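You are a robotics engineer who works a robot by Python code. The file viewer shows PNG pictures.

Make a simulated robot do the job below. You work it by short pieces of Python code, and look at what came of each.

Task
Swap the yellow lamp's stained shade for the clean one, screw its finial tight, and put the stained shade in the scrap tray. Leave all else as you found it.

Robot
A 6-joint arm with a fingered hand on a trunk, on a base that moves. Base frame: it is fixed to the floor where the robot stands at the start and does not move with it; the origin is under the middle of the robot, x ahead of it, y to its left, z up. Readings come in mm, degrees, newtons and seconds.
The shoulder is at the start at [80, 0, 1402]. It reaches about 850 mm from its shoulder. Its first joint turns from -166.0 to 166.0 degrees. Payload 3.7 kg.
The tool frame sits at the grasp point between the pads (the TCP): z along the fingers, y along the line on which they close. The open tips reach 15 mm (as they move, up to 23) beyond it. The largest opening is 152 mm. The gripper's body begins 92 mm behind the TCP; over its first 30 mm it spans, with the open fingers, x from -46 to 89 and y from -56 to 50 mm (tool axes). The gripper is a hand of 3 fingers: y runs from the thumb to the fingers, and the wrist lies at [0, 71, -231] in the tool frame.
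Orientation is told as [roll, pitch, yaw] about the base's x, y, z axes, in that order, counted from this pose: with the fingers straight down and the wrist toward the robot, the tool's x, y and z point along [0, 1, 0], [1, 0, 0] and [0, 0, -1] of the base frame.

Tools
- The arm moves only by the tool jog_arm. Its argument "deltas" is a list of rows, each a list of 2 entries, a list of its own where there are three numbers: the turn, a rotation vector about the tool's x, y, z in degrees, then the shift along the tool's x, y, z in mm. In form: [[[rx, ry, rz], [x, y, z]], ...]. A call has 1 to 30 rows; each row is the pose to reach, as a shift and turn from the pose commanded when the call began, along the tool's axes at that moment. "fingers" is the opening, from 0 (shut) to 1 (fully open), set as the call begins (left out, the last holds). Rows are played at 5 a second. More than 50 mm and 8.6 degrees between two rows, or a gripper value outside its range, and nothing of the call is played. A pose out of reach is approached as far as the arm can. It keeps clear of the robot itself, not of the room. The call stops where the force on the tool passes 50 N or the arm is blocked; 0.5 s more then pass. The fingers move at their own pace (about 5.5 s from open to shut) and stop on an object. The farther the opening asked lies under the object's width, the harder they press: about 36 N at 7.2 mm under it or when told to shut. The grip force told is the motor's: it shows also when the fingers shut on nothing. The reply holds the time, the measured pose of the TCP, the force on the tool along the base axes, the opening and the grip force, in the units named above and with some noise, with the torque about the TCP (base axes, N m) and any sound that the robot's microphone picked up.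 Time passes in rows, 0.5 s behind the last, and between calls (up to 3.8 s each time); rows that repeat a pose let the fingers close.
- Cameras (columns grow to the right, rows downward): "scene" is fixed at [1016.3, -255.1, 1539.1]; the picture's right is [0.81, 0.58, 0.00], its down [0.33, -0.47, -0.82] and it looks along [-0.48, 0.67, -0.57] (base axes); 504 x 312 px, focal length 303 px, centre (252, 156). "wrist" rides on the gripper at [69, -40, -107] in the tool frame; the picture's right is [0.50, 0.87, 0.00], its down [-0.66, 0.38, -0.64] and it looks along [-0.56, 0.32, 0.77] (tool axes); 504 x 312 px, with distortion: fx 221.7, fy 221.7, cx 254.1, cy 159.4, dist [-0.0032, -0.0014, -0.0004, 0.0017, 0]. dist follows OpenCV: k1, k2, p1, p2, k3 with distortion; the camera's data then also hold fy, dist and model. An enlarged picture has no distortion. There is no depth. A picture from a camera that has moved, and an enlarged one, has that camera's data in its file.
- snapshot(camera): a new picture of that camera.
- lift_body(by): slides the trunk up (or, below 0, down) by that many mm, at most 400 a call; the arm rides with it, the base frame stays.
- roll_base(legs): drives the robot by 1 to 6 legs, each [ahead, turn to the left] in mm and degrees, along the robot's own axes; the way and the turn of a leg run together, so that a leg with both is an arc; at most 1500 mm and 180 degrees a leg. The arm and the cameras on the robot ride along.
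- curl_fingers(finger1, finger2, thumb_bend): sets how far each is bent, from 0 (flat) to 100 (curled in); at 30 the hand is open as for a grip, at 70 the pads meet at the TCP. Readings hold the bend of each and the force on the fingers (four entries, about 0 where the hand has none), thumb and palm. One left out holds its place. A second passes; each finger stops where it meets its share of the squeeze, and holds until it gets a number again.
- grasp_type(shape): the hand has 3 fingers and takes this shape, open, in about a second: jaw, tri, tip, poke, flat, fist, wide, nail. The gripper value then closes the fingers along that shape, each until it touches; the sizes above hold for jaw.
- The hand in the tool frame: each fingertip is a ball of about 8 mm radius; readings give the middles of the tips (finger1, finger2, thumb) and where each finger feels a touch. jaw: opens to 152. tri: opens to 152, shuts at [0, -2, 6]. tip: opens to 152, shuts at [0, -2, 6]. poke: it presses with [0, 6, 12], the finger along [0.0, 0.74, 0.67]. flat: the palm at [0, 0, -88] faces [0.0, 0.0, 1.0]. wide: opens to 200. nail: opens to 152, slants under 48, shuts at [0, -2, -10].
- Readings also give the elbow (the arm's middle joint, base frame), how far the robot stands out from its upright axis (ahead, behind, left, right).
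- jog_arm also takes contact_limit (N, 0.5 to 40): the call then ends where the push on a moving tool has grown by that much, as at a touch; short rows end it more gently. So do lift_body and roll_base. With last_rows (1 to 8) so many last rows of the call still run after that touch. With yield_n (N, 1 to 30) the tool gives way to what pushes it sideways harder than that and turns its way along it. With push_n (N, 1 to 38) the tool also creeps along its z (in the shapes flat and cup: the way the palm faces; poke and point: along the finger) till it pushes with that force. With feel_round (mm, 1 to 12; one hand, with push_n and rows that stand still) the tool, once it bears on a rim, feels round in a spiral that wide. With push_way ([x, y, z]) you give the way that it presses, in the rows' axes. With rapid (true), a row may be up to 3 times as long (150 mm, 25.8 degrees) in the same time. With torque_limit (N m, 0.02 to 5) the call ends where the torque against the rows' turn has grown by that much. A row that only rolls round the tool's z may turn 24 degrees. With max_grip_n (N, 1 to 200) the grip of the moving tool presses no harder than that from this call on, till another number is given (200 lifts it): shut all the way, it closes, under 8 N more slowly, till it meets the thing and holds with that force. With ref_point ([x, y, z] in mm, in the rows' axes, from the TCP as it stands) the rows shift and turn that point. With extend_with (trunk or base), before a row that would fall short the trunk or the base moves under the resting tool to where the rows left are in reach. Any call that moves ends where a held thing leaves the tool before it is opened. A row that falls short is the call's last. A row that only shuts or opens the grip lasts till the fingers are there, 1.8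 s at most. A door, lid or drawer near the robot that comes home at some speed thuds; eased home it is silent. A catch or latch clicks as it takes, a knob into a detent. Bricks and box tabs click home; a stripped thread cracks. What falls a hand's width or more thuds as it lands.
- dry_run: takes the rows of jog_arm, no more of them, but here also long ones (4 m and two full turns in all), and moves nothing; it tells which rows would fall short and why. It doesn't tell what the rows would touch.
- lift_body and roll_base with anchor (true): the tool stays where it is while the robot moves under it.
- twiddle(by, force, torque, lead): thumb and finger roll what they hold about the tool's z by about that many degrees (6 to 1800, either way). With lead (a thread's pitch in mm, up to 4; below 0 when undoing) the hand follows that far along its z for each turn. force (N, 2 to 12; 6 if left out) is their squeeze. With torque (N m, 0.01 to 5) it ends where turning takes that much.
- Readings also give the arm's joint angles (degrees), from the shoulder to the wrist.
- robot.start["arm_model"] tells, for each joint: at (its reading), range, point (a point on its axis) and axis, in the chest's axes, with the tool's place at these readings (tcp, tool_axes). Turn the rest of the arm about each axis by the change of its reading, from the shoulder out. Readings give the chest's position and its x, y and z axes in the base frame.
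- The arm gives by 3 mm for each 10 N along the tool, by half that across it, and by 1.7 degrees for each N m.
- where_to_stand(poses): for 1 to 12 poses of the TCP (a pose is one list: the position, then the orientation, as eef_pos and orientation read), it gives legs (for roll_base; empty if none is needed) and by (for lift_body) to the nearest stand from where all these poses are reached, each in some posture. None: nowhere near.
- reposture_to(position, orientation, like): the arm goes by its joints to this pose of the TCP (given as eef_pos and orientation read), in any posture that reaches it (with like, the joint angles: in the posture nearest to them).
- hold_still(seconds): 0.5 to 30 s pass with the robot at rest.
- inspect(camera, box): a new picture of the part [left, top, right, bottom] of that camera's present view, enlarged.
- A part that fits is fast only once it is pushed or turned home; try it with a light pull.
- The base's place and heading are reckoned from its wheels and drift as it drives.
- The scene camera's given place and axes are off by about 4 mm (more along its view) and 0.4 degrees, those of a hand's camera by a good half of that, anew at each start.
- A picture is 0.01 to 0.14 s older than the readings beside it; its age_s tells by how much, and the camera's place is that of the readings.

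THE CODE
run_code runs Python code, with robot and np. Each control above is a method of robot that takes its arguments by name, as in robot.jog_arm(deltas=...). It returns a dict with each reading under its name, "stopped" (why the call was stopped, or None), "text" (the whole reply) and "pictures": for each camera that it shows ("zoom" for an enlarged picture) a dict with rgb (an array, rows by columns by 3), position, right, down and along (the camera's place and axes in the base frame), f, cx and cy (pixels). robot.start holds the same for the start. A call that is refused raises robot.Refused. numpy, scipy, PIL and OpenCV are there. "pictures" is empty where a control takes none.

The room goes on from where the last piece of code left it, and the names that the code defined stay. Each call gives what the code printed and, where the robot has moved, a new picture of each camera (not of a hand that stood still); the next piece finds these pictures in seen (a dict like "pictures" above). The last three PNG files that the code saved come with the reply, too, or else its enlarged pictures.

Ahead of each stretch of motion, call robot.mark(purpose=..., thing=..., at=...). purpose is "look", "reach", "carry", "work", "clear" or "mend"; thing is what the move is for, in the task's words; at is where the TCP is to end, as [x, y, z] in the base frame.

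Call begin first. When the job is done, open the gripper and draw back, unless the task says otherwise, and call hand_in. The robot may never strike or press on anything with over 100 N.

Request:
begin()

```text
The code runs in /workdir/runs/start0.
clock: 0.0
eef_pos: [13.5, 578.9, 1147.4]
orientation: [0.0, 0.1, 0.0]
ft_force: [0.0, 0.1, -0.5]
wrist_torque: [-0.02, 0.03, -0.03]
opening: 152.1
gripper_force: 0.1
shape: jaw
bend: [30.0, 30.0, 30.0]
finger forces: [0.0, 0.0, 0.0, 0.0, 0.0, 0.0]
fingertips: [[72.9, 41.7, 5.7], [-72.4, 42.0, 4.9], [-0.4, -83.7, 6.5]]
joint angles: [-89.6, 66.5, 0.0, 48.5, 42.9, -109.2, 106.4]
elbow: [81.8, 329.5, 1301.0]
trunk travel left (down, up): [-763.0, 77.0]
robot x, y, heading: [-0.9, -2.2, -0.1]
stands out: [268.0, 268.0, 675.0, 304.0]
chest position: [-0.8, 0.4, 1404.3]
chest axes: [[1.0, 0.0, 0.0], [0.0, 1.0, -0.0002], [0.0, 0.0002, 1.0]]
at 0 s; pictures: scene, wrist
```

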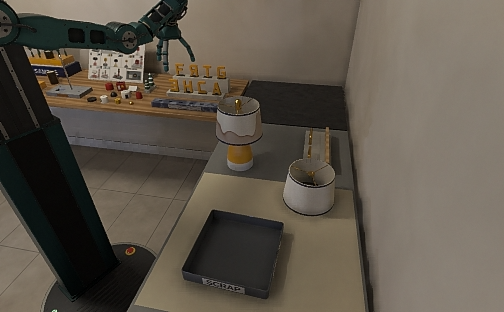

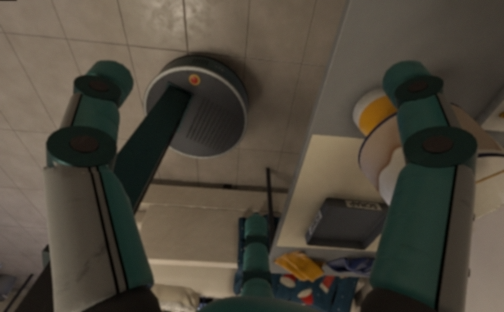

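```python
print(robot.start.keys())
for k,v in robot.start.items():
    if k not in('pictures',): print(k,v)
for c,p in robot.start['pictures'].items():
    print(c,{k:v for k,v in p.items() if k!='rgb'})
a=robot.inspect(camera='scene',box=[195,85,285,175])
b=robot.inspect(camera='scene',box=[265,120,355,220])
c=robot.inspect(camera='scene',box=[160,190,310,310])
print(a['text'])
print({k:v for k,v in a['pictures']['zoom'].items() if k!='rgb'},a['pictures']['zoom']['rgb'].shape)
```

```text
dict_keys(['stopped', 'text', 'clock', 'eef_pos', 'orientation', 'ft_force', 'wrist_torque', 'opening', 'gripper_force', 'shape', 'bend', 'finger forces', 'fingertips', 'joint angles', 'elbow', 'trunk travel left (down, up)', 'robot x, y, heading', 'stands out', 'chest position', 'chest axes', 'pictures', 'arm_model'])
stopped None
text clock: 0.0
eef_pos: [13.5, 578.9, 1147.4]
orientation: [0.0, 0.1, 0.0]
ft_force: [0.0, 0.1, -0.5]
wrist_torque: [-0.02, 0.03, -0.03]
opening: 152.1
gripper_force: 0.1
shape: jaw
bend: [30.0, 30.0, 30.0]
finger forces: [0.0, 0.0, 0.0, 0.0, 0.0, 0.0]
fingertips: [[72.9, 41.7, 5.7], [-72.4, 42.0, 4.9], [-0.4, -83.7, 6.5]]
joint angles: [-89.6, 66.5, 0.0, 48.5, 42.9, -109.2, 106.4]
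elbow: [81.8, 329.5, 1301.0]
trunk travel left (down, up): [-763.0, 77.0]
robot x, y, heading: [-0.9, -2.2, -0.1]
stands out: [268.0, 268.0, 675.0, 304.0]
chest position: [-0.8, 0.4, 1404.3]
chest axes: [[1.0, 0.0, 0.0], [0.0, 1.0, -0.0002], [0.0, 0.0002, 1.0]]
clock 0.0
eef_pos [13.5, 578.9, 1147.4]
orientation [0.0, 0.1, 0.0]
ft_force [0.0, 0.1, -0.5]
wrist_torque [-0.02, 0.03, -0.03]
opening 152.1
gripper_force 0.1
shape jaw
bend [30.0, 30.0, 30.0]
finger forces [0.0, 0.0, 0.0, 0.0, 0.0, 0.0]
fingertips [[72.9, 41.7, 5.7], [-72.4, 42.0, 4.9], [-0.4, -83.7, 6.5]]
joint angles [-89.6, 66.5, 0.0, 48.5, 42.9, -109.2, 106.4]
elbow [81.8, 329.5, 1301.0]
trunk travel left (down, up) [-763.0, 77.0]
robot x, y, heading [-0.9, -2.2, -0.1]
stands out [268.0, 268.0, 675.0, 304.0]
chest position [-0.8, 0.4, 1404.3]
chest axes [[1.0, 0.0, 0.0], [0.0, 1.0, -0.0002], [0.0, 0.0002, 1.0]]
arm_model {'at': [-89.57, 66.54, 0.0, 48.53, 42.87, -109.21, 106.42], 'range': [[-164.0, 164.0], [-66.0, 124.0], [0.0, 0.0], [2.0, 147.0], [-164.0, 164.0], [-115.0, 55.0], [-172.0, 172.0]], 'point': [[80.1, -0.3, 98.3], [80.0, -0.3, 0.1], [80.8, 93.6, -40.7], [82.5, 326.8, -103.6], [83.2, 417.5, -99.8], [84.4, 578.6, -24.4], [39.5, 578.7, -78.0]], 'axis': [[0.0, 0.0002, -1.0], [1.0, -0.0076, 0.0], [0.0, 0.0, 0.0], [1.0, -0.0076, 0.0], [0.0069, 0.9057, 0.4239], [0.7351, 0.2828, -0.6162], [-0.6424, 0.0003, -0.7663]], 'slides': [False, False, False, False, False, False, False], 'tcp': [13.8, 578.7, -255.0], 'tool_axes': [[0.0, 1.0, 0.0003], [1.0, 0.0, 0.0005], [0.0005, 0.0003, -1.0]]}
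scene {'position': array([1016.3, -255.1, 1539.1]), 'right': array([0.8145, 0.5801, 0.    ]), 'down': array([ 0.3329, -0.4674, -0.819 ]), 'along': array([-0.4751,  0.6671, -0.5739]), 'f': 302.8, 'cx': 252.0, 'cy': 156.0, 'age_s': 0.056}
wrist {'position': array([ -26.9,  647.1, 1255. ]), 'right': array([ 0.8655,  0.5009, -0.    ]), 'down': array([ 0.3833, -0.6623,  0.6439]), 'along': array([ 0.3224, -0.5572, -0.7652]), 'f': 221.7, 'cx': 254.1, 'cy': 159.4, 'fy': 221.7, 'dist': array([-0.0032, -0.0014, -0.0004,  0.0017,  0.    ]), 'model': 'radial', 'age_s': 0.045}
3.47 times; it has an f, cx and cy of its own
{'position': array([1016.3, -255.1, 1539.1]), 'right': array([0.8145, 0.5801, 0.    ]), 'down': array([ 0.3329, -0.4674, -0.819 ]), 'along': array([-0.4751,  0.6671, -0.5739]), 'f': 1049.6, 'cx': 293.6, 'cy': 246.1, 'age_s': 0.056} (312, 504, 3)
at 0 s; pictures: 002_zoom.png, 003_zoom.png, 004_zoom.png
```

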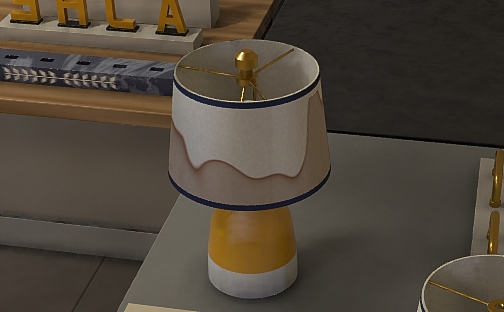

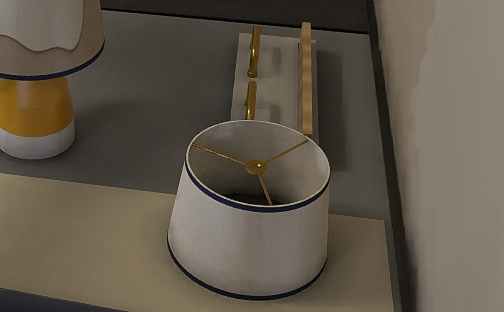

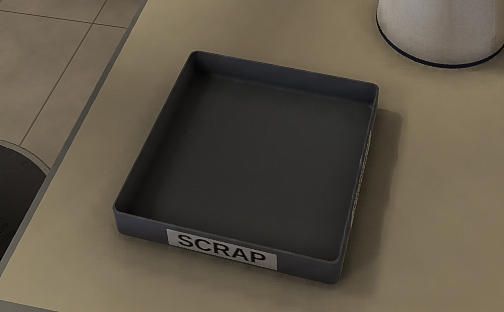

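```python
Z={}
Z['fin']=robot.inspect(camera='scene',box=[210,88,266,123])['pictures']['zoom']
Z['cl']=robot.inspect(camera='scene',box=[278,150,344,192])['pictures']['zoom']
Z['wr']=robot.inspect(camera='wrist',box=[290,80,504,260])['pictures']['zoom']
for k,v in Z.items(): print(k,{a:b for a,b in v.items() if a!='rgb'})
```

```text
fin {'position': array([1016.3, -255.1, 1539.1]), 'right': array([0.8145, 0.5801, 0.    ]), 'down': array([ 0.3329, -0.4674, -0.819 ]), 'along': array([-0.4751,  0.6671, -0.5739]), 'f': 2699.0, 'cx': 376.8, 'cy': 606.2, 'age_s': 0.056}
cl {'position': array([1016.3, -255.1, 1539.1]), 'right': array([0.8145, 0.5801, 0.    ]), 'down': array([ 0.3329, -0.4674, -0.819 ]), 'along': array([-0.4751,  0.6671, -0.5739]), 'f': 2249.2, 'cx': -186.3, 'cy': 44.6, 'age_s': 0.056}
wr {'position': array([ -26.9,  647.1, 1255. ]), 'right': array([ 0.8655,  0.5009, -0.    ]), 'down': array([ 0.3833, -0.6623,  0.6439]), 'along': array([ 0.3224, -0.5572, -0.7652]), 'f': 383.7, 'cx': 53.9, 'cy': 137.5, 'age_s': 0.045}
at 0 s; pictures: 005_zoom.png, 006_zoom.png, 007_zoom.png
```

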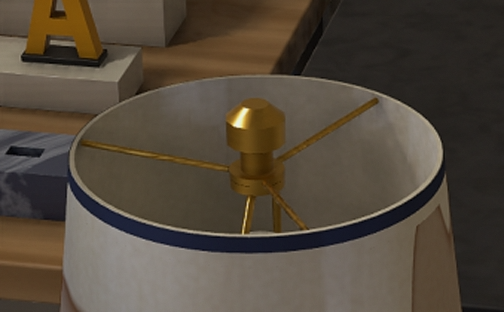

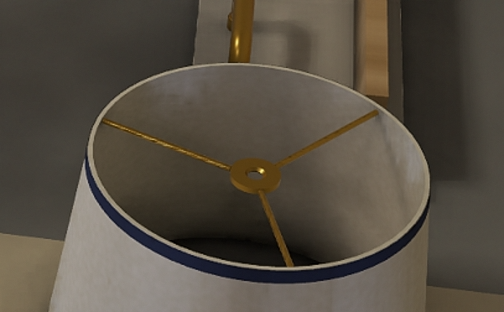

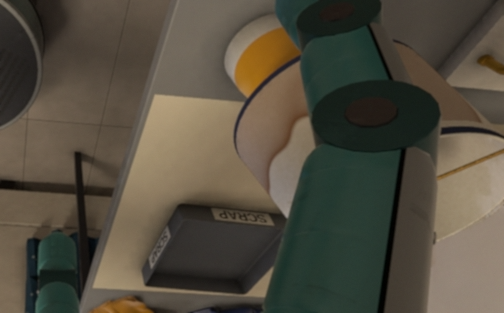

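```python
import cv2
from PIL import Image
from scipy.spatial.transform import Rotation as Rot
from scipy.optimize import least_squares
def ray(p,u,v):
    if 'dist' in p:
        K=np.array([[p['f'],0,p['cx']],[0,p.get('fy',p['f']),p['cy']],[0,0,1]])
        x,y=cv2.undistortPoints(np.array([[[u,v]]],float),K,np.array(p['dist']))[0,0]
    else:
        x,y=(u-p['cx'])/p['f'],(v-p['cy'])/p['f']
    d=p['along']+x*p['right']+y*p['down']
    return np.array(p['position'],float),d/np.linalg.norm(d)
def proj(p,X):
    d=np.asarray(X,float)-p['position']
    z=d@p['along']
    return np.stack([p['cx']+p['f']*(d@p['right'])/z,p['cy']+p['f']*(d@p['down'])/z],-1)
def onz(p,u,v,z):
    o,d=ray(p,u,v); return o+d*(z-o[2])/d[2]
def tri(*rs):
    A=np.zeros((3,3));b=np.zeros(3)
    for o,d in rs:
        M=np.eye(3)-np.outer(d,d);A+=M;b+=M@o
    X=np.linalg.solve(A,b)
    return X,[round(float(np.linalg.norm(np.cross(X-o,d))),1) for o,d in rs]
np.set_printoptions(precision=1,suppress=True)
S0=robot.start['pictures']['scene'];W0=robot.start['pictures']['wrist']
za,zb,zc=a['pictures']['zoom'],b['pictures']['zoom'],c['pictures']['zoom']
print('mat corner',tri(ray(za,128,303),ray(Z['wr'],154,95)))
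print('mat corner2',tri(ray(S0,134,304),ray(Z['wr'],93,288)))
print('tray far-left',tri(ray(zc,193,51),ray(Z['wr'],179,205)))
print('tray near-left',tri(ray(zc,113,208),ray(Z['wr'],143,285)))
def show(p,name,s=2):
    Image.fromarray(p['rgb']).resize((p['rgb'].shape[1]*s,p['rgb'].shape[0]*s),Image.BICUBIC).save(name)
Z['lamp']=robot.inspect(camera='scene',box=[205,92,275,175])['pictures']['zoom']
Z['wl']=robot.inspect(camera='wrist',box=[345,75,504,215])['pictures']['zoom']
Z['wt']=robot.inspect(camera='wrist',box=[285,185,400,257])['pictures']['zoom']
show(Z['lamp'],'a.png');show(Z['wl'],'b.png');show(Z['wt'],'c.png')
```

```text
mat corner (array([275.1, 438.6, 757.7]), [2.0, 2.0])
mat corner2 (array([512.7, -86.8, 762.5]), [1.8, 1.8])
tray far-left (array([463.4, 278.3, 781.3]), [2.9, 2.9])
tray near-left (array([562.8,  40.4, 801.2]), [3.3, 3.3])
at 0 s; pictures: a.png, b.png, c.png
```

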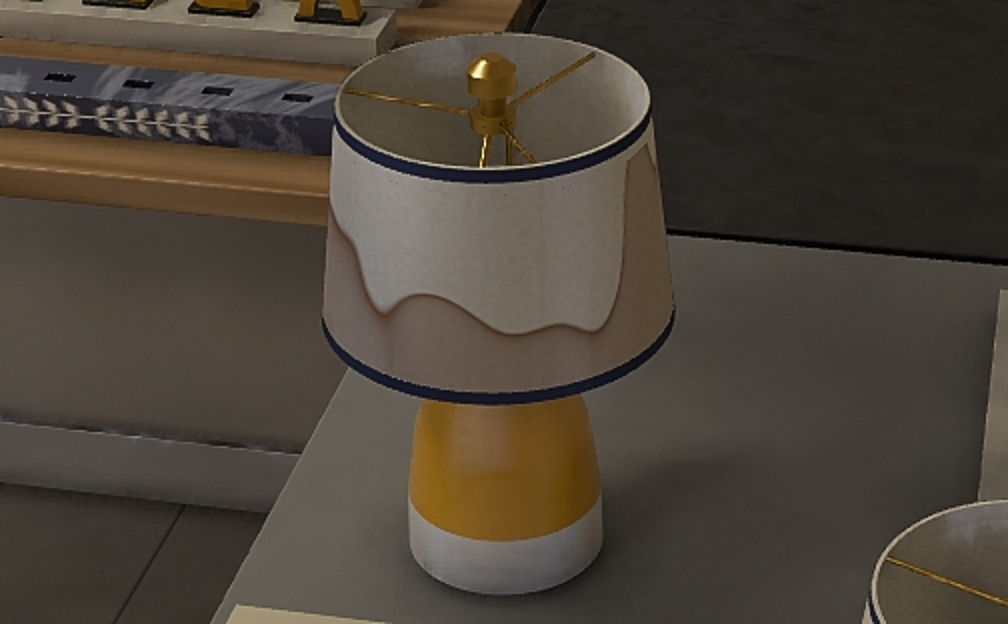

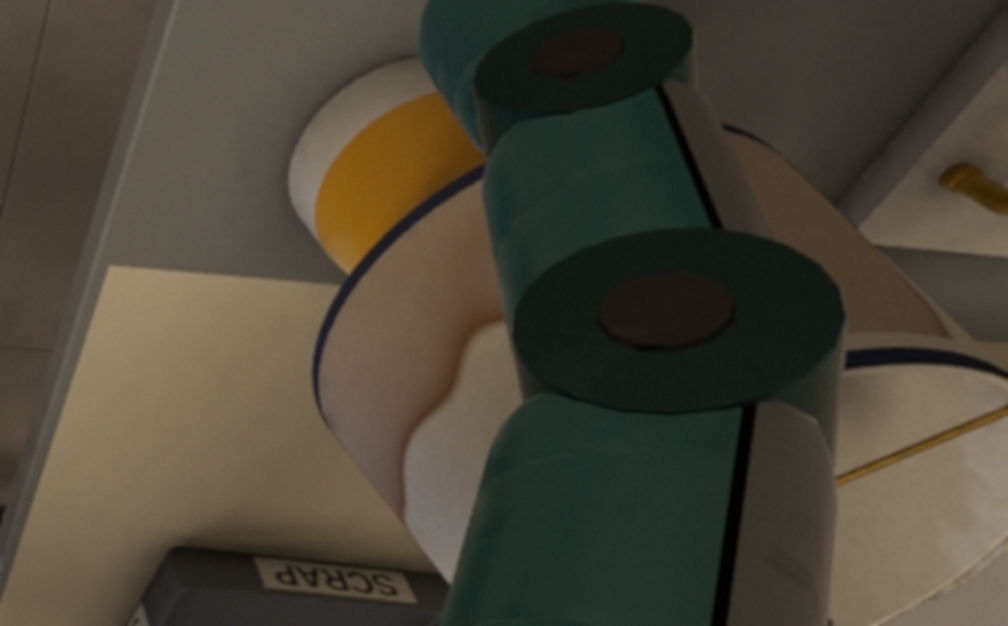

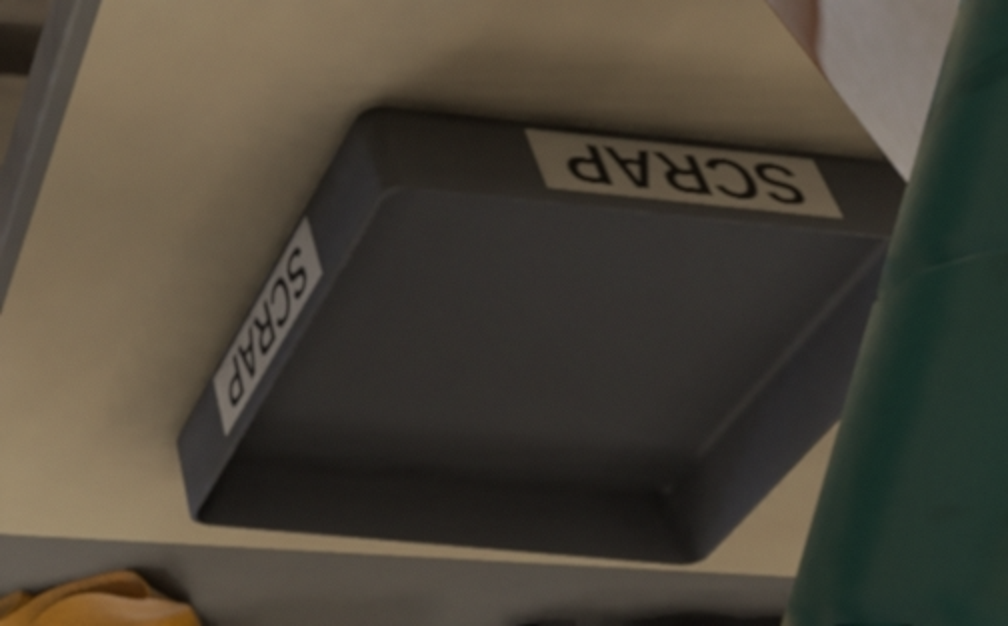

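```python
for nm,s,w in [('FL',(193,51),(390,190)),('NL',(113,208),(197,520)),('NR',(341,265),(700,563)),('FR',(378,85),(890,237))]:
    print(nm,tri(ray(zc,*s),ray(Z['wt'],w[0]/2,w[1]/2)))
def circ_res(p,pts,c,r):
    t=np.linspace(0,2*np.pi,1440)
    P=proj(p,np.stack([c[0]+r*np.cos(t),c[1]+r*np.sin(t),np.full_like(t,c[2])],1))
    out=[]
    for q in pts:
        d=np.linalg.norm(P-q,axis=1);i=d.argmin();tn=P[(i+1)%1439]-P[i-1 if i else -2];tn/=np.linalg.norm(tn)
        e=q-P[i];out.append(tn[0]*e[1]-tn[1]*e[0])
    return np.array(out)
top_s=np.array([(69,160),(80,131),(130,97),(200,79),(260,75),(330,81),(400,106),(435,135),(444,158),(425,192),(370,220),(300,234),(250,236),(180,231),(120,213),(85,189)],float)
bot_s=np.array([(322,325),(335,353),(380,383),(440,400),(500,405),(560,398),(620,379),(660,350),(675,318)],float)/2
base_s=np.array([(411,550),(425,574),(460,590),(505,596),(550,589),(585,571),(603,542)],float)/2
bot_w=np.array([(480,166),(420,203),(360,262),(325,320),(313,370),(320,412),(730,125),(765,142)],float)/2
top_w=np.array([(850,367),(900,363),(950,365),(1000,378),(1000,545),(950,587),(880,622)],float)/2
base_w=np.array([(415,57),(370,70),(325,103),(297,143),(288,180)],float)/2
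def f(x):
    cx,cy,zt,rt,zb_,rb,z0,r0=x
    return np.concatenate([circ_res(Z['fin'],top_s,(cx,cy,zt),rt)/3,circ_res(Z['lamp'],bot_s,(cx,cy,zb_),rb),circ_res(Z['lamp'],base_s,(cx,cy,z0),r0),
     circ_res(Z['wl'],top_w,(cx,cy,zt),rt),circ_res(Z['wl'],bot_w,(cx,cy,zb_),rb),circ_res(Z['wl'],base_w,(cx,cy,z0),r0)])
r=least_squares(f,[350,560,1020,75,900,90,760,55]);print(r.x,r.fun)
LX=r.x
cl_top=np.array([(88,148),(100,113),(150,79),(200,66),(250,63),(320,77),(380,106),(420,150),(431,185),(415,226),(370,255),(300,269),(230,264),(160,238),(110,198)],float)
cl_bot=np.array([(167,238),(175,264),(200,286),(230,297),(255,300),(290,295),(315,280),(327,258)],float)
def g(x):
    cx,cy,zt,z0=x
    return np.concatenate([circ_res(Z['cl'],cl_top,(cx,cy,zt),LX[3])/2,circ_res(zb,cl_bot,(cx,cy,z0),LX[5])])
r=least_squares(g,[680,520,880,760]);print(r.x,r.fun)
CX=r.x
def onaxis(p,u,v,c):
    X,e=tri(ray(p,u,v),(np.array([c[0],c[1],0.]),np.array([0,0,1.])));return X,e
for nm,uv in [('top',(255,103)),('shoulder',(255,118)),('lower',(256,141)),('hub top',(257,172)),('hub bottom',(257,178)),('saddle',(257,186))]:
    print(nm,onaxis(Z['fin'],*uv,LX))
d=np.dot(np.array([LX[0],LX[1],LX[2]])-S0['position'],S0['along']);print('mm/px',d/2699, 'knob',58*d/2699,'neck',33*d/2699,'hub',55*d/2699)
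print('clean hub',onaxis(Z['cl'],256,173,CX))
```

```text
FL (array([478.9, 265.3, 801.5]), [1.4, 1.4])
NL (array([565.8,  41.4, 803.1]), [0.9, 0.9])
NR (array([796.9, 127.4, 802.1]), [1.4, 1.4])
FR (array([695.8, 342.9, 794.4]), [17.8, 17.8])
[ 362.8  574.8 1038.9   80.9  913.9   96.2  761.    56.9] [-0.5 -1.3 -1.4 -1.6 -1.9 -2.1 -3.2 -2.8 -0.6  1.   1.1  0.7  0.5  0.8
  0.5 -0.2 -0.8 -0.2 -0.5 -0.6 -0.1 -0.3 -0.1 -0.4 -1.5 -1.4 -0.  -0.7
 -0.7 -0.6 -0.5 -0.6  0.4  0.1 -0.1 -0.7  2.5  3.4  1.   0.4  1.   0.4
  0.1  0.2  0.4  0.4  0.2  0.5  1.4  1.   0.6  0.4]
[694.4 565.8 871.8 745. ] [ 0.7  0.6 -0.8 -0.7  0.1 -0.2 -0.1 -0.6  0.5  0.8 -0.1 -0.4 -0.2 -0.8
 -0.9 -0.   0.9  0.9  0.  -0.4 -0.6 -0.6  0.8]
top (array([ 362.6,  574.6, 1059.2]), [0.3, 0.3])
shoulder (array([ 362.5,  574.5, 1052.3]), [0.3, 0.3])
lower (array([ 362.6,  574.6, 1041.7]), [0.3, 0.3])
hub top (array([ 362.6,  574.6, 1027.2]), [0.2, 0.2])
hub bottom (array([ 362.6,  574.6, 1024.4]), [0.3, 0.3])
saddle (array([ 362.5,  574.6, 1020.6]), [0.3, 0.3])
mm/px 0.42651188495698267 knob 24.737689327505 neck 14.07489220358043 hub 23.458153672634047
clean hub (array([694.3, 565.8, 863.8]), [0.0, 0.0])
at 0 s; pictures: none, as the robot has not moved
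```

```python
Z['hand']=robot.inspect(camera='scene',box=[120,0,220,80])['pictures']['zoom']
Z['floor']=robot.inspect(camera='wrist',box=[130,0,370,270])['pictures']['zoom']
Z['fin2']=robot.inspect(camera='scene',box=[224,93,254,117])['pictures']['zoom']
show(Z['hand'],'a.png');show(Z['floor'],'b.png');show(Z['fin2'],'c.png')
for yaw in (150,180,200,220):
    r=robot.where_to_stand(poses=[[363,575,1045,0,0,yaw+40],[363,575,1180,0,0,yaw+40],[700,550,865,0,0,yaw],[638,196,870,0,0,yaw-30],[480,420,785,0,0,yaw+20]])
    print(yaw,r['text'])
```

```text
150 legs: None
by: None
180 legs: None
by: None
200 legs: [[0.0, 11.3], [382.4, 0.0], [0.0, -11.3]]
by: 0.0
220 legs: [[0.0, 11.3], [382.4, 0.0], [0.0, -11.3]]
by: 0.0
at 0 s; pictures: scene, wrist, a.png, b.png, c.png
```

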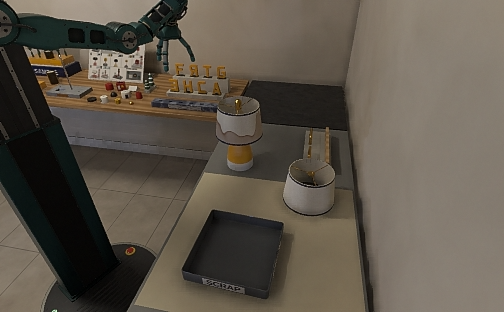

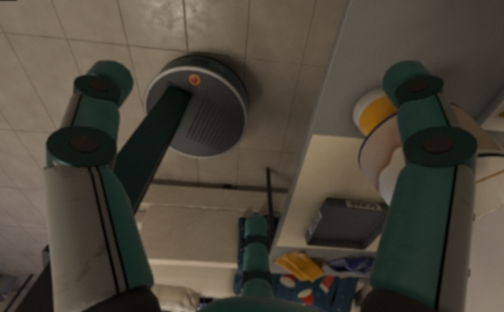

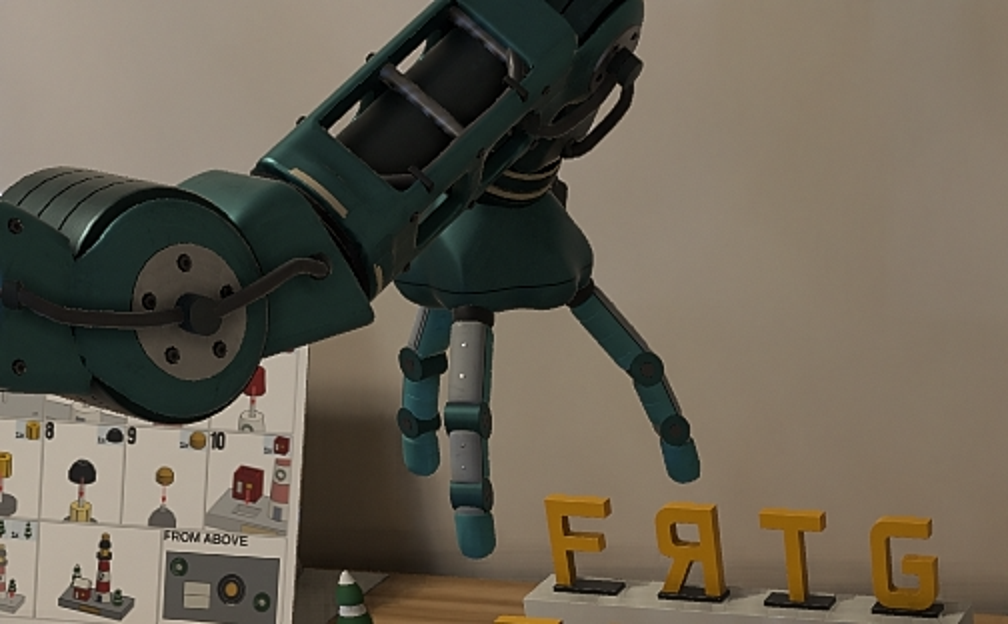

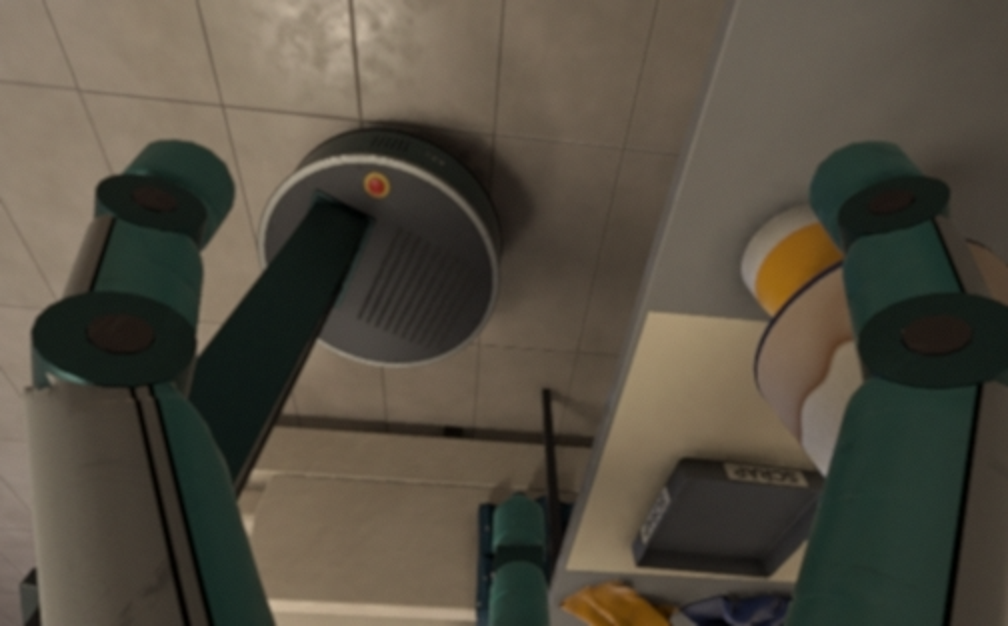

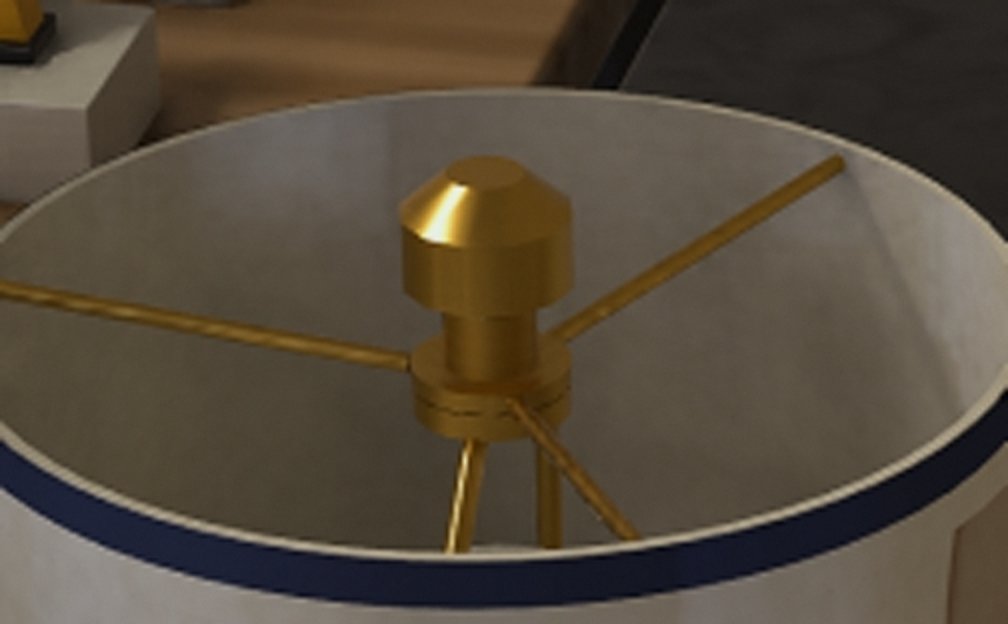

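```python
print('leg',onz(Z['floor'],547/2,392/2,0))
for uv in [(728,0),(640,310),(552,580)]: print('edge',onz(Z['floor'],uv[0]/2,uv[1]/2,750))
for uv in [(204,172),(127,312),(349,131),(366,312),(262,124)]: print('edge s',onz(S0,*uv,760))
AM=robot.start['arm_model']
at=np.array(AM['at']);PT=np.array(AM['point']);AX=np.array(AM['axis']);RNG=np.array(AM['range'])
T0=np.array(AM['tcp']);R0=np.array(AM['tool_axes']).T
RB=np.array([[0,1,0],[1,0,0],[0,0,-1.]]).T
def fk(q):
    R=np.eye(3);t=np.zeros(3);pts=[]
    for i in range(7):
        pts.append(R@PT[i]+t)
        if i==2: continue
        Ri=Rot.from_rotvec(AX[i]/np.linalg.norm(AX[i])*np.radians(q[i]-at[i])).as_matrix()
        t=t+R@(PT[i]-Ri@PT[i]);R=R@Ri
    return R@T0+t,R@R0,np.array(pts)
def Rof(o): return Rot.from_euler('xyz',o,degrees=True).as_matrix()@RB
def Rz(a): return Rot.from_euler('z',a,degrees=True).as_matrix()
idx=[0,1,3,4,5,6]
def ik(p,R,stand,q0):
    bx,by,h,cz=stand
    pl=Rz(-h)@(np.array(p,float)-[bx,by,cz]);Rl=Rz(-h)@R
    def f(x):
        q=np.zeros(7);q[idx]=x
        P,RR,_=fk(q)
        return np.concatenate([P-pl,300*Rot.from_matrix(RR@Rl.T).as_rotvec()])
    r=least_squares(f,np.clip(np.array(q0)[idx],RNG[idx,0]+.1,RNG[idx,1]-.1),bounds=(RNG[idx,0],RNG[idx,1]),max_nfev=60)
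    q=np.zeros(7);q[idx]=r.x
    return q,np.linalg.norm(r.fun)
def path(poses,stand,q0,n=8,verbose=True):
    q=np.array(q0,float);worst=0
    for (p0,y0),(p1,y1) in zip(poses[:-1],poses[1:]):
        w=0
        for s in np.linspace(0,1,n+1)[1:]:
            q,e=ik(np.array(p0)*(1-s)+np.array(p1)*s,Rof([0,0,y0*(1-s)+y1*s]),stand,q);w=max(w,e)
        if verbose: print(p1,y1,q,round(w,1))
        worst=max(worst,w)
    return q,worst
st=(0,0,0,1404)
print('left');path([([13,579,1147],0),([60,520,1147],60),([140,540,1147],120),([160,580,1147],180),([150,600,1147],230)],st,at)
print('right');path([([13,579,1147],0),([40,620,1147],-45),([80,640,1147],-90),([130,620,1147],-130)],st,at)
```

```text
leg [ 646.8 -299.9    0. ]
edge [140.4 700.7 750. ]
edge [268.6 431.8 750. ]
edge [ 524.3 -156.7  750. ]
edge s [275.8 439.8 760. ]
edge s [ 515.7 -108.9  760. ]
edge s [ 644.4 1116.8  760. ]
edge s [1018.7  249.3  760. ]
edge s [243.5 921.  760. ]
left
[60, 520, 1147] 60 [ -89.9   84.     0.     2.    21.4 -115.    36.7] 59.5
[140, 540, 1147] 120 [ -86.7   85.     0.     2.   -23.6 -115.   -40. ] 81.2
[160, 580, 1147] 180 [-89.1  86.5   0.    2.  -40.  -90.3 -90.6] 21.6
[150, 600, 1147] 230 [ -87.5   86.9    0.     2.   -26.6  -63.4 -136. ] 44.8
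right
[40, 620, 1147] -45 [-89.   64.1   0.   53.6  27.6 -87.8 140.4] 0.0
[80, 640, 1147] -90 [-87.9  65.3   0.   50.5   5.2 -76.3 172. ] 36.9
[130, 620, 1147] -130 [-83.6  53.9   0.   82.  -12.5 -93.8 172. ] 200.5
at 0 s; pictures: none, as the robot has not moved
```

```python
def arc(L,a):
    if abs(a)<1e-6: return L,0,0
    r=L/np.radians(a);return r*np.sin(np.radians(a)),r*(1-np.cos(np.radians(a))),a
for L,a_ in [(260,10),(290,15),(310,20),(330,15)]:
  bx,by,h=arc(L,a_)
  sh=np.array([bx,by])+80*np.array([np.cos(np.radians(h)),np.sin(np.radians(h))])
  for cz in (1400,1340):
    print('---',L,a_,cz,'base',round(bx),round(by),'n',round(.911*bx+.412*by))
    for nm,p,rel in [('fin',[363,575,1055],-130),('up',[363,575,1175],-140),('park',[480,420,790],-130),('tray',[638,196,875],-130),('trayup',[638,196,1000],-130),('clean',[700,550,870],-140),('cleanup',[700,550,1000],-140)]:
        az=np.degrees(np.arctan2(p[1]-sh[1],p[0]-sh[0]))
        q,e=ik(p,Rof([0,0,az+rel]),(bx,by,h,cz),[-(az-h),50,0,60,25,-80,140])
        el=Rz(h)@fk(q)[2][3]+[bx,by,cz]
        print(nm,round(az+rel),q,round(e,1),'elbow',el)
```

```text
--- 260 10 1400 base 259 23 n 245
fin -43 [-71.   42.8   0.   79.9  32.5 -96.5 135.2] 0.0 elbow [ 377.7  290.9 1173.6]
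up -53 [ -71.9   53.4    0.    87.5   28.7 -108.   151.8] 0.0 elbow [ 378.9  328.3 1224.7]
park -60 [-51.2  12.7   0.   73.   36.5 -66.9 112.5] 0.0 elbow [ 390.3  132.2 1074.9]
tray -102 [ -7.6   0.8   0.  106.9  34.1 -86.  123.9] 0.0 elbow [ 375.4   48.4 1059.3]
trayup -102 [  -7.6    9.5    0.   125.8   36.2 -108.7  139.8] 0.0 elbow [ 424.    63.8 1069.2]
clean -85 [-40.5  55.8   0.   13.5  40.4 -42.3 111.6] 36.2 elbow [ 529.6  269.5 1237.4]
cleanup -85 [-40.3  60.4   0.   30.3  30.3 -63.4 128.4] 0.0 elbow [ 538.4  277.9 1262.1]
--- 260 10 1340 base 259 23 n 245
fin -43 [ -71.    48.1    0.    83.4   33.4 -103.9  140.1] 0.0 elbow [ 380.8  310.5 1138.4]
up -53 [ -71.9   61.     0.    86.1   29.9 -113.4  155.1] 0.0 elbow [ 381.8  348.6 1205.1]
park -60 [-51.2  11.8   0.   87.5  34.1 -77.9 120.7] 0.0 elbow [ 387.6  127.4 1013.1]
tray -102 [ -7.6   3.7   0.  117.1  34.2 -96.8 131.2] 0.0 elbow [ 391.8   53.6 1001.7]
trayup -102 [  -7.7   14.8    0.   131.1   38.8 -115.   146.9] 17.6 elbow [ 453.1   73.3 1019.1]
clean -85 [-40.4  61.2   0.   13.5  36.5 -48.5 117.2] 14.2 elbow [ 539.2  279.7 1206.6]
cleanup -85 [-40.3  60.3   0.   43.6  27.8 -74.9 135.2] 0.0 elbow [ 538.2  277.7 1201.5]
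--- 290 15 1400 base 287 38 n 277
fin -40 [-68.6  39.3   0.   87.2  33.  -99.8 137.1] 0.0 elbow [ 391.3  299.9 1158.1]
up -50 [ -69.5   50.7    0.    94.4   29.6 -111.8  153.9] 0.0 elbow [ 391.5  343.2 1211. ]
park -58 [-48.    7.4   0.   80.3  36.3 -68.9 113.1] 0.0 elbow [ 399.7  128.4 1066.1]
tray -103 [  0.   -4.7   0.  112.9  34.5 -87.1 123.1] 0.0 elbow [ 371.    60.2 1057. ]
trayup -103 [   0.     4.7    0.   132.4   37.2 -110.7  140.1] 0.0 elbow [ 424.8   74.6 1062.7]
clean -84 [-36.   55.    0.   13.5  40.1 -44.1 111.8] 11.3 elbow [ 552.9  291.  1233. ]
cleanup -84 [-35.9  49.    0.   54.6  28.  -74.8 134.8] 0.0 elbow [ 541.2  276.  1202.7]
--- 290 15 1340 base 287 38 n 277
fin -40 [ -68.6   45.     0.    90.5   34.2 -107.4  142.2] 0.0 elbow [ 393.9  322.6 1123.4]
up -50 [ -69.4   58.5    0.    91.2   31.1 -115.   156.8] 11.2 elbow [ 394.5  366.2 1191.9]
park -58 [-48.    6.8   0.   94.1  34.1 -79.7 121. ] 0.0 elbow [ 398.1  125.3 1005.3]
tray -103 [  0.   -1.6   0.  123.3  34.9 -98.2 130.8] 0.0 elbow [388.8  65.  997.9]
trayup -103 [  -0.3    9.     0.   137.9   39.6 -115.   147. ] 26.7 elbow [ 448.7   81.6 1008.4]
clean -84 [-35.9  49.8   0.   37.8  31.2 -60.8 126.3] 0.0 elbow [ 542.8  278.  1146.4]
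cleanup -84 [-35.9  51.8   0.   62.1  27.1 -83.9 139.6] 0.0 elbow [ 547.   283.1 1156.4]
--- 310 20 1400 base 304 54 n 299
fin -38 [ -65.    36.     0.    93.9   33.5 -102.8  138.8] 0.0 elbow [ 399.1  308.9 1144.6]
up -48 [ -66.    48.2    0.   100.6   30.7 -115.   155.8] 1.3 elbow [ 398.7  358.  1198.9]
park -57 [-43.5   2.9   0.   85.9  36.2 -70.3 113.2] 0.0 elbow [ 402.4  127.6 1061. ]
tray -106 [  8.8  -8.5   0.  116.6  34.9 -87.7 122.2] 0.0 elbow [ 363.8   77.8 1057.3]
trayup -106 [   8.8    1.3    0.   136.7   38.  -111.9  140.1] 0.0 elbow [ 421.    89.1 1059.6]
clean -84 [-30.6  44.8   0.   34.7  34.1 -54.1 120.8] 0.0 elbow [ 547.6  285.8 1182.6]
cleanup -84 [-30.6  43.    0.   66.9  27.5 -80.4 137.6] 0.0 elbow [ 543.1  280.4 1174.3]
--- 310 20 1340 base 304 54 n 299
fin -38 [ -65.    42.1    0.    97.1   35.1 -110.5  144.3] 0.0 elbow [ 401.3  334.6 1110.3]
up -48 [ -65.5   55.9    0.    95.4   32.6 -115.   158.2] 28.9 elbow [ 402.8  382.  1177.6]
park -57 [-43.5   2.5   0.   99.4  34.3 -81.  121. ] 0.0 elbow [ 401.3  125.4 1000.6]
tray -106 [  8.8  -5.3   0.  127.2  35.4 -98.9 130.2] 0.0 elbow [382.3  81.5 997. ]
trayup -106 [   8.1    4.8    0.   142.5   40.  -115.   146.7] 31.6 elbow [ 441.1   93.9 1002.9]
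clean -84 [-30.6  41.5   0.   54.6  29.3 -68.2 130.8] 0.0 elbow [ 539.3  275.8 1107.7]
cleanup -84 [-30.6  46.5   0.   73.3  27.  -89.3 142.1] 0.0 elbow [ 551.7  290.8 1130.8]
--- 330 15 1400 base 326 43 n 315
fin -35 [ -72.9   38.7    0.    88.3   33.1 -100.3  137.4] 0.0 elbow [ 412.3  304.2 1155.8]
up -45 [ -73.9   50.3    0.    95.4   29.8 -112.3  154.2] 0.0 elbow [ 409.2  348.3 1209. ]
park -52 [-53.3   4.7   0.   83.7  36.2 -69.7 113.2] 0.0 elbow [ 426.9  122.1 1062.8]
tray -101 [ -0.9 -10.8   0.  118.7  35.2 -87.9 121.5] 0.0 elbow [ 375.2   55.5 1058.2]
trayup -101 [  -0.9   -0.8    0.   139.2   38.5 -112.5  139.9] 0.0 elbow [ 432.6   71.8 1058.3]
clean -81 [-38.6  45.3   0.   33.6  34.4 -53.6 120.5] 0.0 elbow [ 562.2  278.7 1185.1]
cleanup -81 [-38.6  43.2   0.   66.4  27.5 -80.2 137.5] 0.0 elbow [ 557.4  272.2 1175.4]
--- 330 15 1340 base 326 43 n 315
fin -35 [ -72.9   44.5    0.    91.6   34.3 -107.9  142.6] 0.0 elbow [ 413.1  327.5 1121.2]
up -45 [ -73.7   58.1    0.    91.8   31.3 -115.   157. ] 14.1 elbow [ 410.6  371.7 1189.7]
park -52 [-53.3   4.3   0.   97.3  34.2 -80.5 121. ] 0.0 elbow [ 425.9  119.5 1002.3]
tray -101 [ -0.9  -7.6   0.  129.5  35.7 -99.3 129.6] 0.0 elbow [393.5  60.7 997.1]
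trayup -101 [  -1.9    2.2    0.   145.2   40.2 -115.   146.4] 34.1 elbow [ 449.5   77.5 1000.3]
clean -81 [-38.6  41.8   0.   54.   29.4 -68.  130.6] 0.0 elbow [ 554.1  267.7 1109. ]
cleanup -81 [-38.6  46.8   0.   72.8  27.  -89.  142. ] 0.0 elbow [ 565.4  283.  1131.8]
at 0 s; pictures: none, as the robot has not moved
```

```python
robot.mark(purpose='reach',thing='finial',at=[363,575,1056])
r=robot.roll_base(legs=[[320,18]])
print(r['text']);last=r
```

```text
clock: 2.4
eef_pos: [152.6, 605.4, 1147.0]
orientation: [0.0, -0.1, 17.9]
ft_force: [-0.5, -0.1, -0.2]
wrist_torque: [-0.02, 0.0, 0.03]
opening: 152.1
gripper_force: 0.0
shape: jaw
bend: [30.0, 30.0, 30.0]
finger forces: [0.0, 0.0, 0.0, 0.0, 0.0, 0.0]
fingertips: [[72.9, 41.7, 5.7], [-72.4, 42.0, 4.9], [-0.4, -83.7, 6.5]]
joint angles: [-89.6, 66.5, 0.0, 48.6, 42.9, -109.3, 106.5]
elbow: [300.3, 386.7, 1296.6]
trunk travel left (down, up): [-763.0, 77.0]
robot x, y, heading: [320.4, 46.3, 18.0]
stands out: [268.0, 268.0, 675.0, 304.0]
chest position: [317.6, 49.9, 1402.3]
chest axes: [[0.9513, 0.3082, 0.0022], [-0.3082, 0.9513, -0.0001], [-0.0022, -0.0006, 1.0]]
at 2 s; pictures: scene, wrist
```

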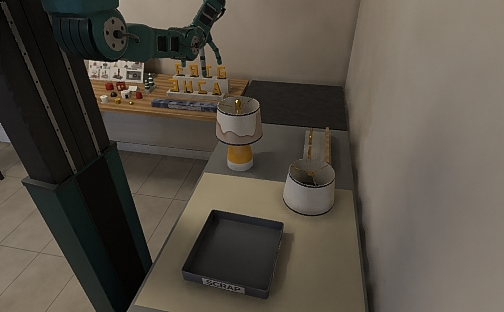

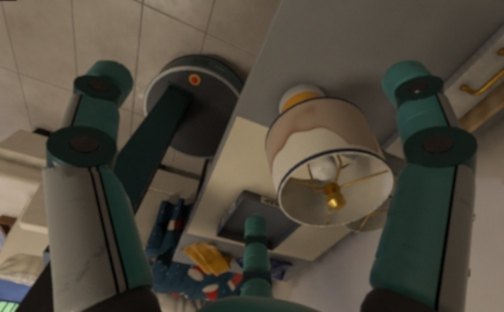

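```python
Z['w1']=robot.inspect(camera='wrist',box=[255,135,405,235])['pictures']['zoom']
Z['w1b']=robot.inspect(camera='wrist',box=[245,75,405,175])['pictures']['zoom']
Z['h1']=robot.inspect(camera='scene',box=[165,30,245,80])['pictures']['zoom'];H1=last
show(Z['w1'],'a.png');show(Z['w1b'],'b.png');show(Z['h1'],'c.png')
print({k:v for k,v in Z['w1'].items() if k!='rgb'})
print(proj(Z['w1'],[[363,575,1059],[363,575,1027]])*2)
def tips(r): return np.array(r['eef_pos'])+np.array(r['fingertips'])@Rof(r['orientation']).T
print(proj(Z['h1'],tips(last))*2)
print(proj(Z['hand'],tips(robot.start))*2)
```

```text
{'position': array([  92.1,  658.3, 1255.4]), 'right': array([0.7, 0.7, 0. ]), 'down': array([ 0.6, -0.5,  0.6]), 'along': array([ 0.5, -0.4, -0.8]), 'f': 692.4, 'cx': 15.1, 'cy': 76.0, 'age_s': 0.048}
[[552.1 455.6]
 [514.4 349.8]]
[[662.9 382.2]
 [476.6 524. ]
 [220.  416.3]]
[[673.5 450.8]
 [468.6 521.6]
 [414.8 444.6]]
at 2 s; pictures: a.png, b.png, c.png
```

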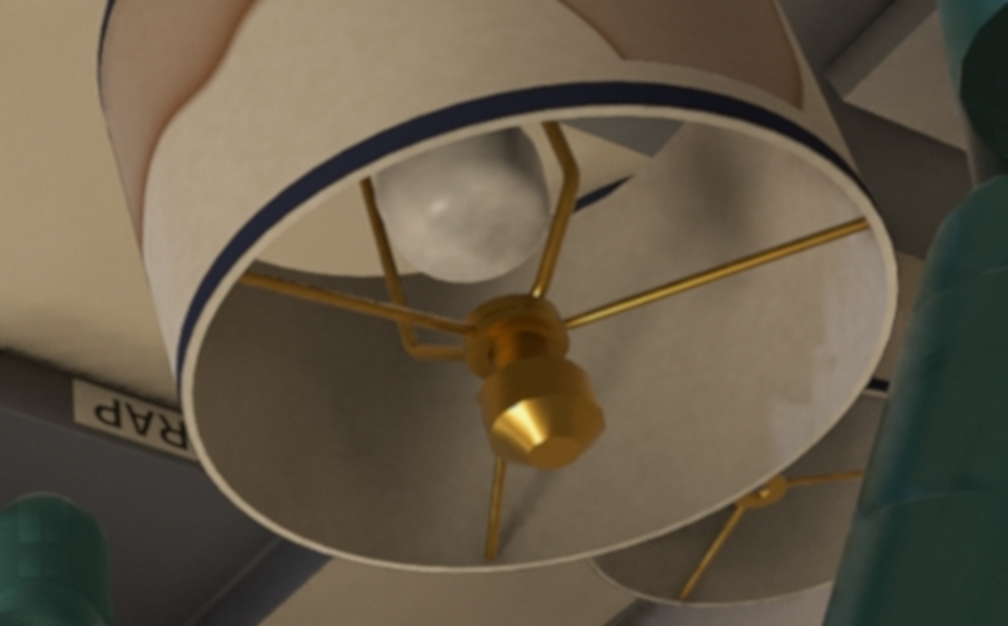

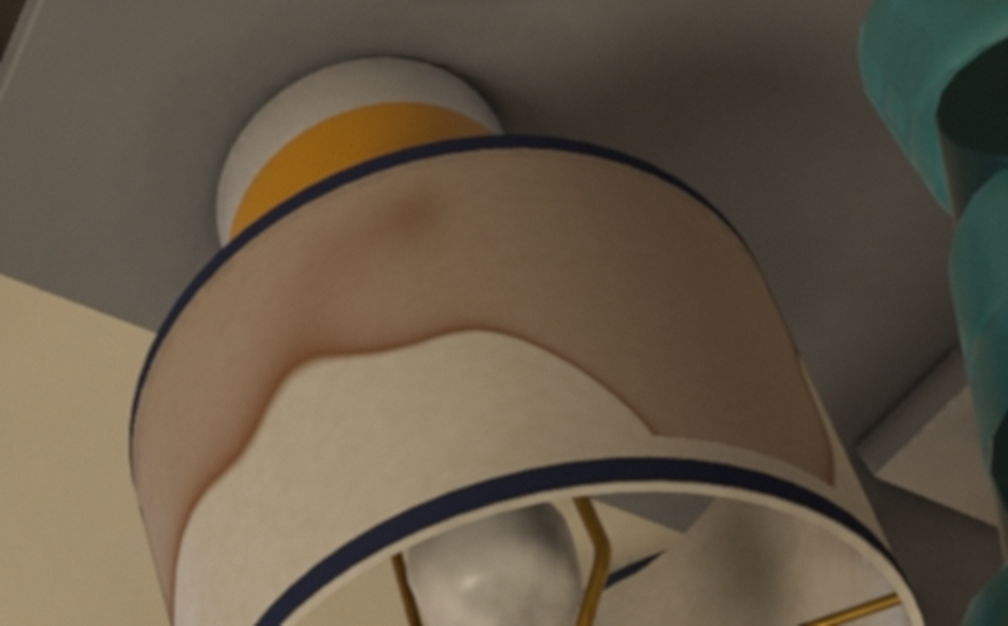

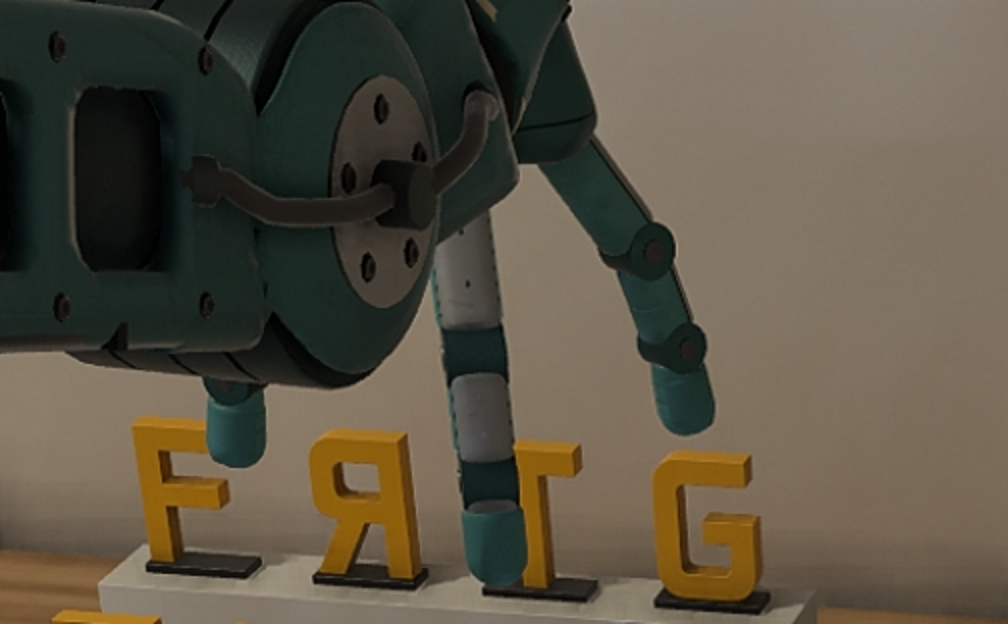

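```python
W1=Z['w1']
def pose(r=None):
    r=r or last
    return np.array(r['eef_pos'],float),Rof(r['orientation'])
def mkrows(wps,yaw=None,R1=None,vmax=38,wmax=7.0,start=None,blend=25,nmin=2):
    p0,Ra=start or pose()
    if R1 is None: R1=Ra if yaw is None else Rof([0,0,yaw])
    P=np.array([p0]+[np.array(w,float) for w in wps])
    # rounded corners
    pts=[P[0]]
    for i in range(1,len(P)-1):
        a_,b_=P[i-1]-P[i],P[i+1]-P[i]
        d=min(blend,np.linalg.norm(a_)/2,np.linalg.norm(b_)/2)
        A,B=P[i]+a_/np.linalg.norm(a_)*d,P[i]+b_/np.linalg.norm(b_)*d
        for t in np.linspace(0,1,12): pts.append((1-t)**2*A+2*t*(1-t)*P[i]+t*t*B)
    pts.append(P[-1]);pts=np.array(pts)
    s=np.concatenate([[0],np.cumsum(np.linalg.norm(np.diff(pts,axis=0),axis=1)+1e-9)])
    rv=Rot.from_matrix(Ra.T@R1).as_rotvec(degrees=True)
    n=nmin
    while True:
        k=np.arange(n);w=np.minimum(1,np.minimum(k+1,n-k)/3.);w/=w.sum()
        if (w.max()*s[-1]<=vmax and w.max()*np.linalg.norm(rv)<=wmax) or n>=30: break
        n+=1
    rows=[]
    for u in np.cumsum(w):
        p=np.array([np.interp(u*s[-1],s,pts[:,j]) for j in range(3)])
        rows.append([(rv*u).round(3).tolist(),(Ra.T@(p-p0)).round(2).tolist()])
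    return rows
def brief(r):
    skip=('trunk travel','stands out','chest axes','robot x','elbow')
    print('\n'.join(l for l in r['text'].split('\n') if not l.startswith(skip)));print('stopped:',r['stopped'])
def go(wps,yaw=None,R1=None,vmax=38,wmax=7.0,blend=25,nmin=2,hold=0,start=None,**kw):
    global last
    rows=mkrows(wps,yaw,R1,vmax,wmax,start,blend,nmin)
    rows+= [rows[-1]]*hold
    last=robot.jog_arm(deltas=rows,**kw);brief(last);return last
print(robot.dry_run(deltas=mkrows([[363,575,1105]],-40))['text'])
last=robot.grasp_type(shape='tip')
go([[300,585,1135],[363,575,1105]],-40,fingers=0.32);
```

```text
every row is in reach
fingertips at the last pose, as now bent (base frame): [[444.0, 604.0, 1099.0], [350.0, 492.0, 1099.0], [301.0, 629.0, 1099.0]]
clock: 5.8
eef_pos: [362.7, 574.2, 1106.0]
orientation: [-0.1, 0.3, -40.1]
ft_force: [0.4, -0.5, 0.5]
wrist_torque: [-0.04, -0.03, 0.02]
opening: 48.9
gripper_force: 0.1
shape: tip
bend: [58.0, 58.0, 57.0]
finger forces: [0.1, 0.1, 0.0, 0.1, 0.0, 0.0]
fingertips: [[26.5, 16.1, 5.7], [-27.3, 16.2, 5.6], [0.3, -32.3, 6.5]]
joint angles: [-69.3, 41.0, 0.0, 96.2, 32.6, -107.3, 145.6]
joints allow a turn about the tool's z of: [30.0, -20.0]
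chest position: [319.5, 51.5, 1401.6]
stopped: None
at 6 s; pictures: scene, wrist
```

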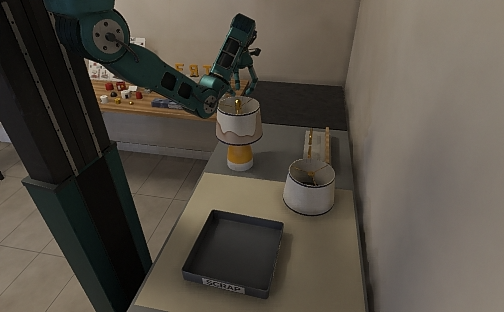

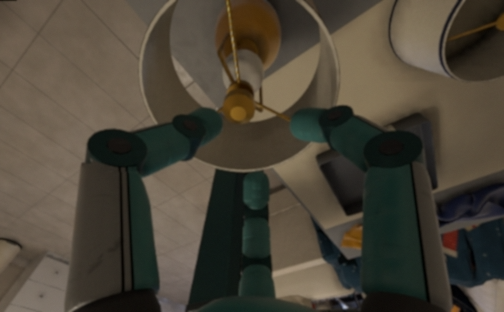

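```python
W2=robot.inspect(camera='wrist',box=[190,70,320,150])['pictures']['zoom'];H2=last
W2f=robot.inspect(camera='wrist',box=[110,0,390,180])['pictures']['zoom']
W2c=robot.inspect(camera='wrist',box=[370,0,504,90])['pictures']['zoom']
Z['h2']=robot.inspect(camera='scene',box=[198,70,282,122])['pictures']['zoom']
show(W2,'a.png');show(W2c,'b.png');show(Z['h2'],'c.png')
print(proj(W2,tips(last))*2)
print(proj(Z['h2'],tips(last))*2)
```

```text
[[854.8 382.3]
 [497.2 827.3]
 [121.4 359.1]]
[[577.1 243.4]
 [404.  260.5]
 [460.  194. ]]
at 6 s; pictures: a.png, b.png, c.png
```

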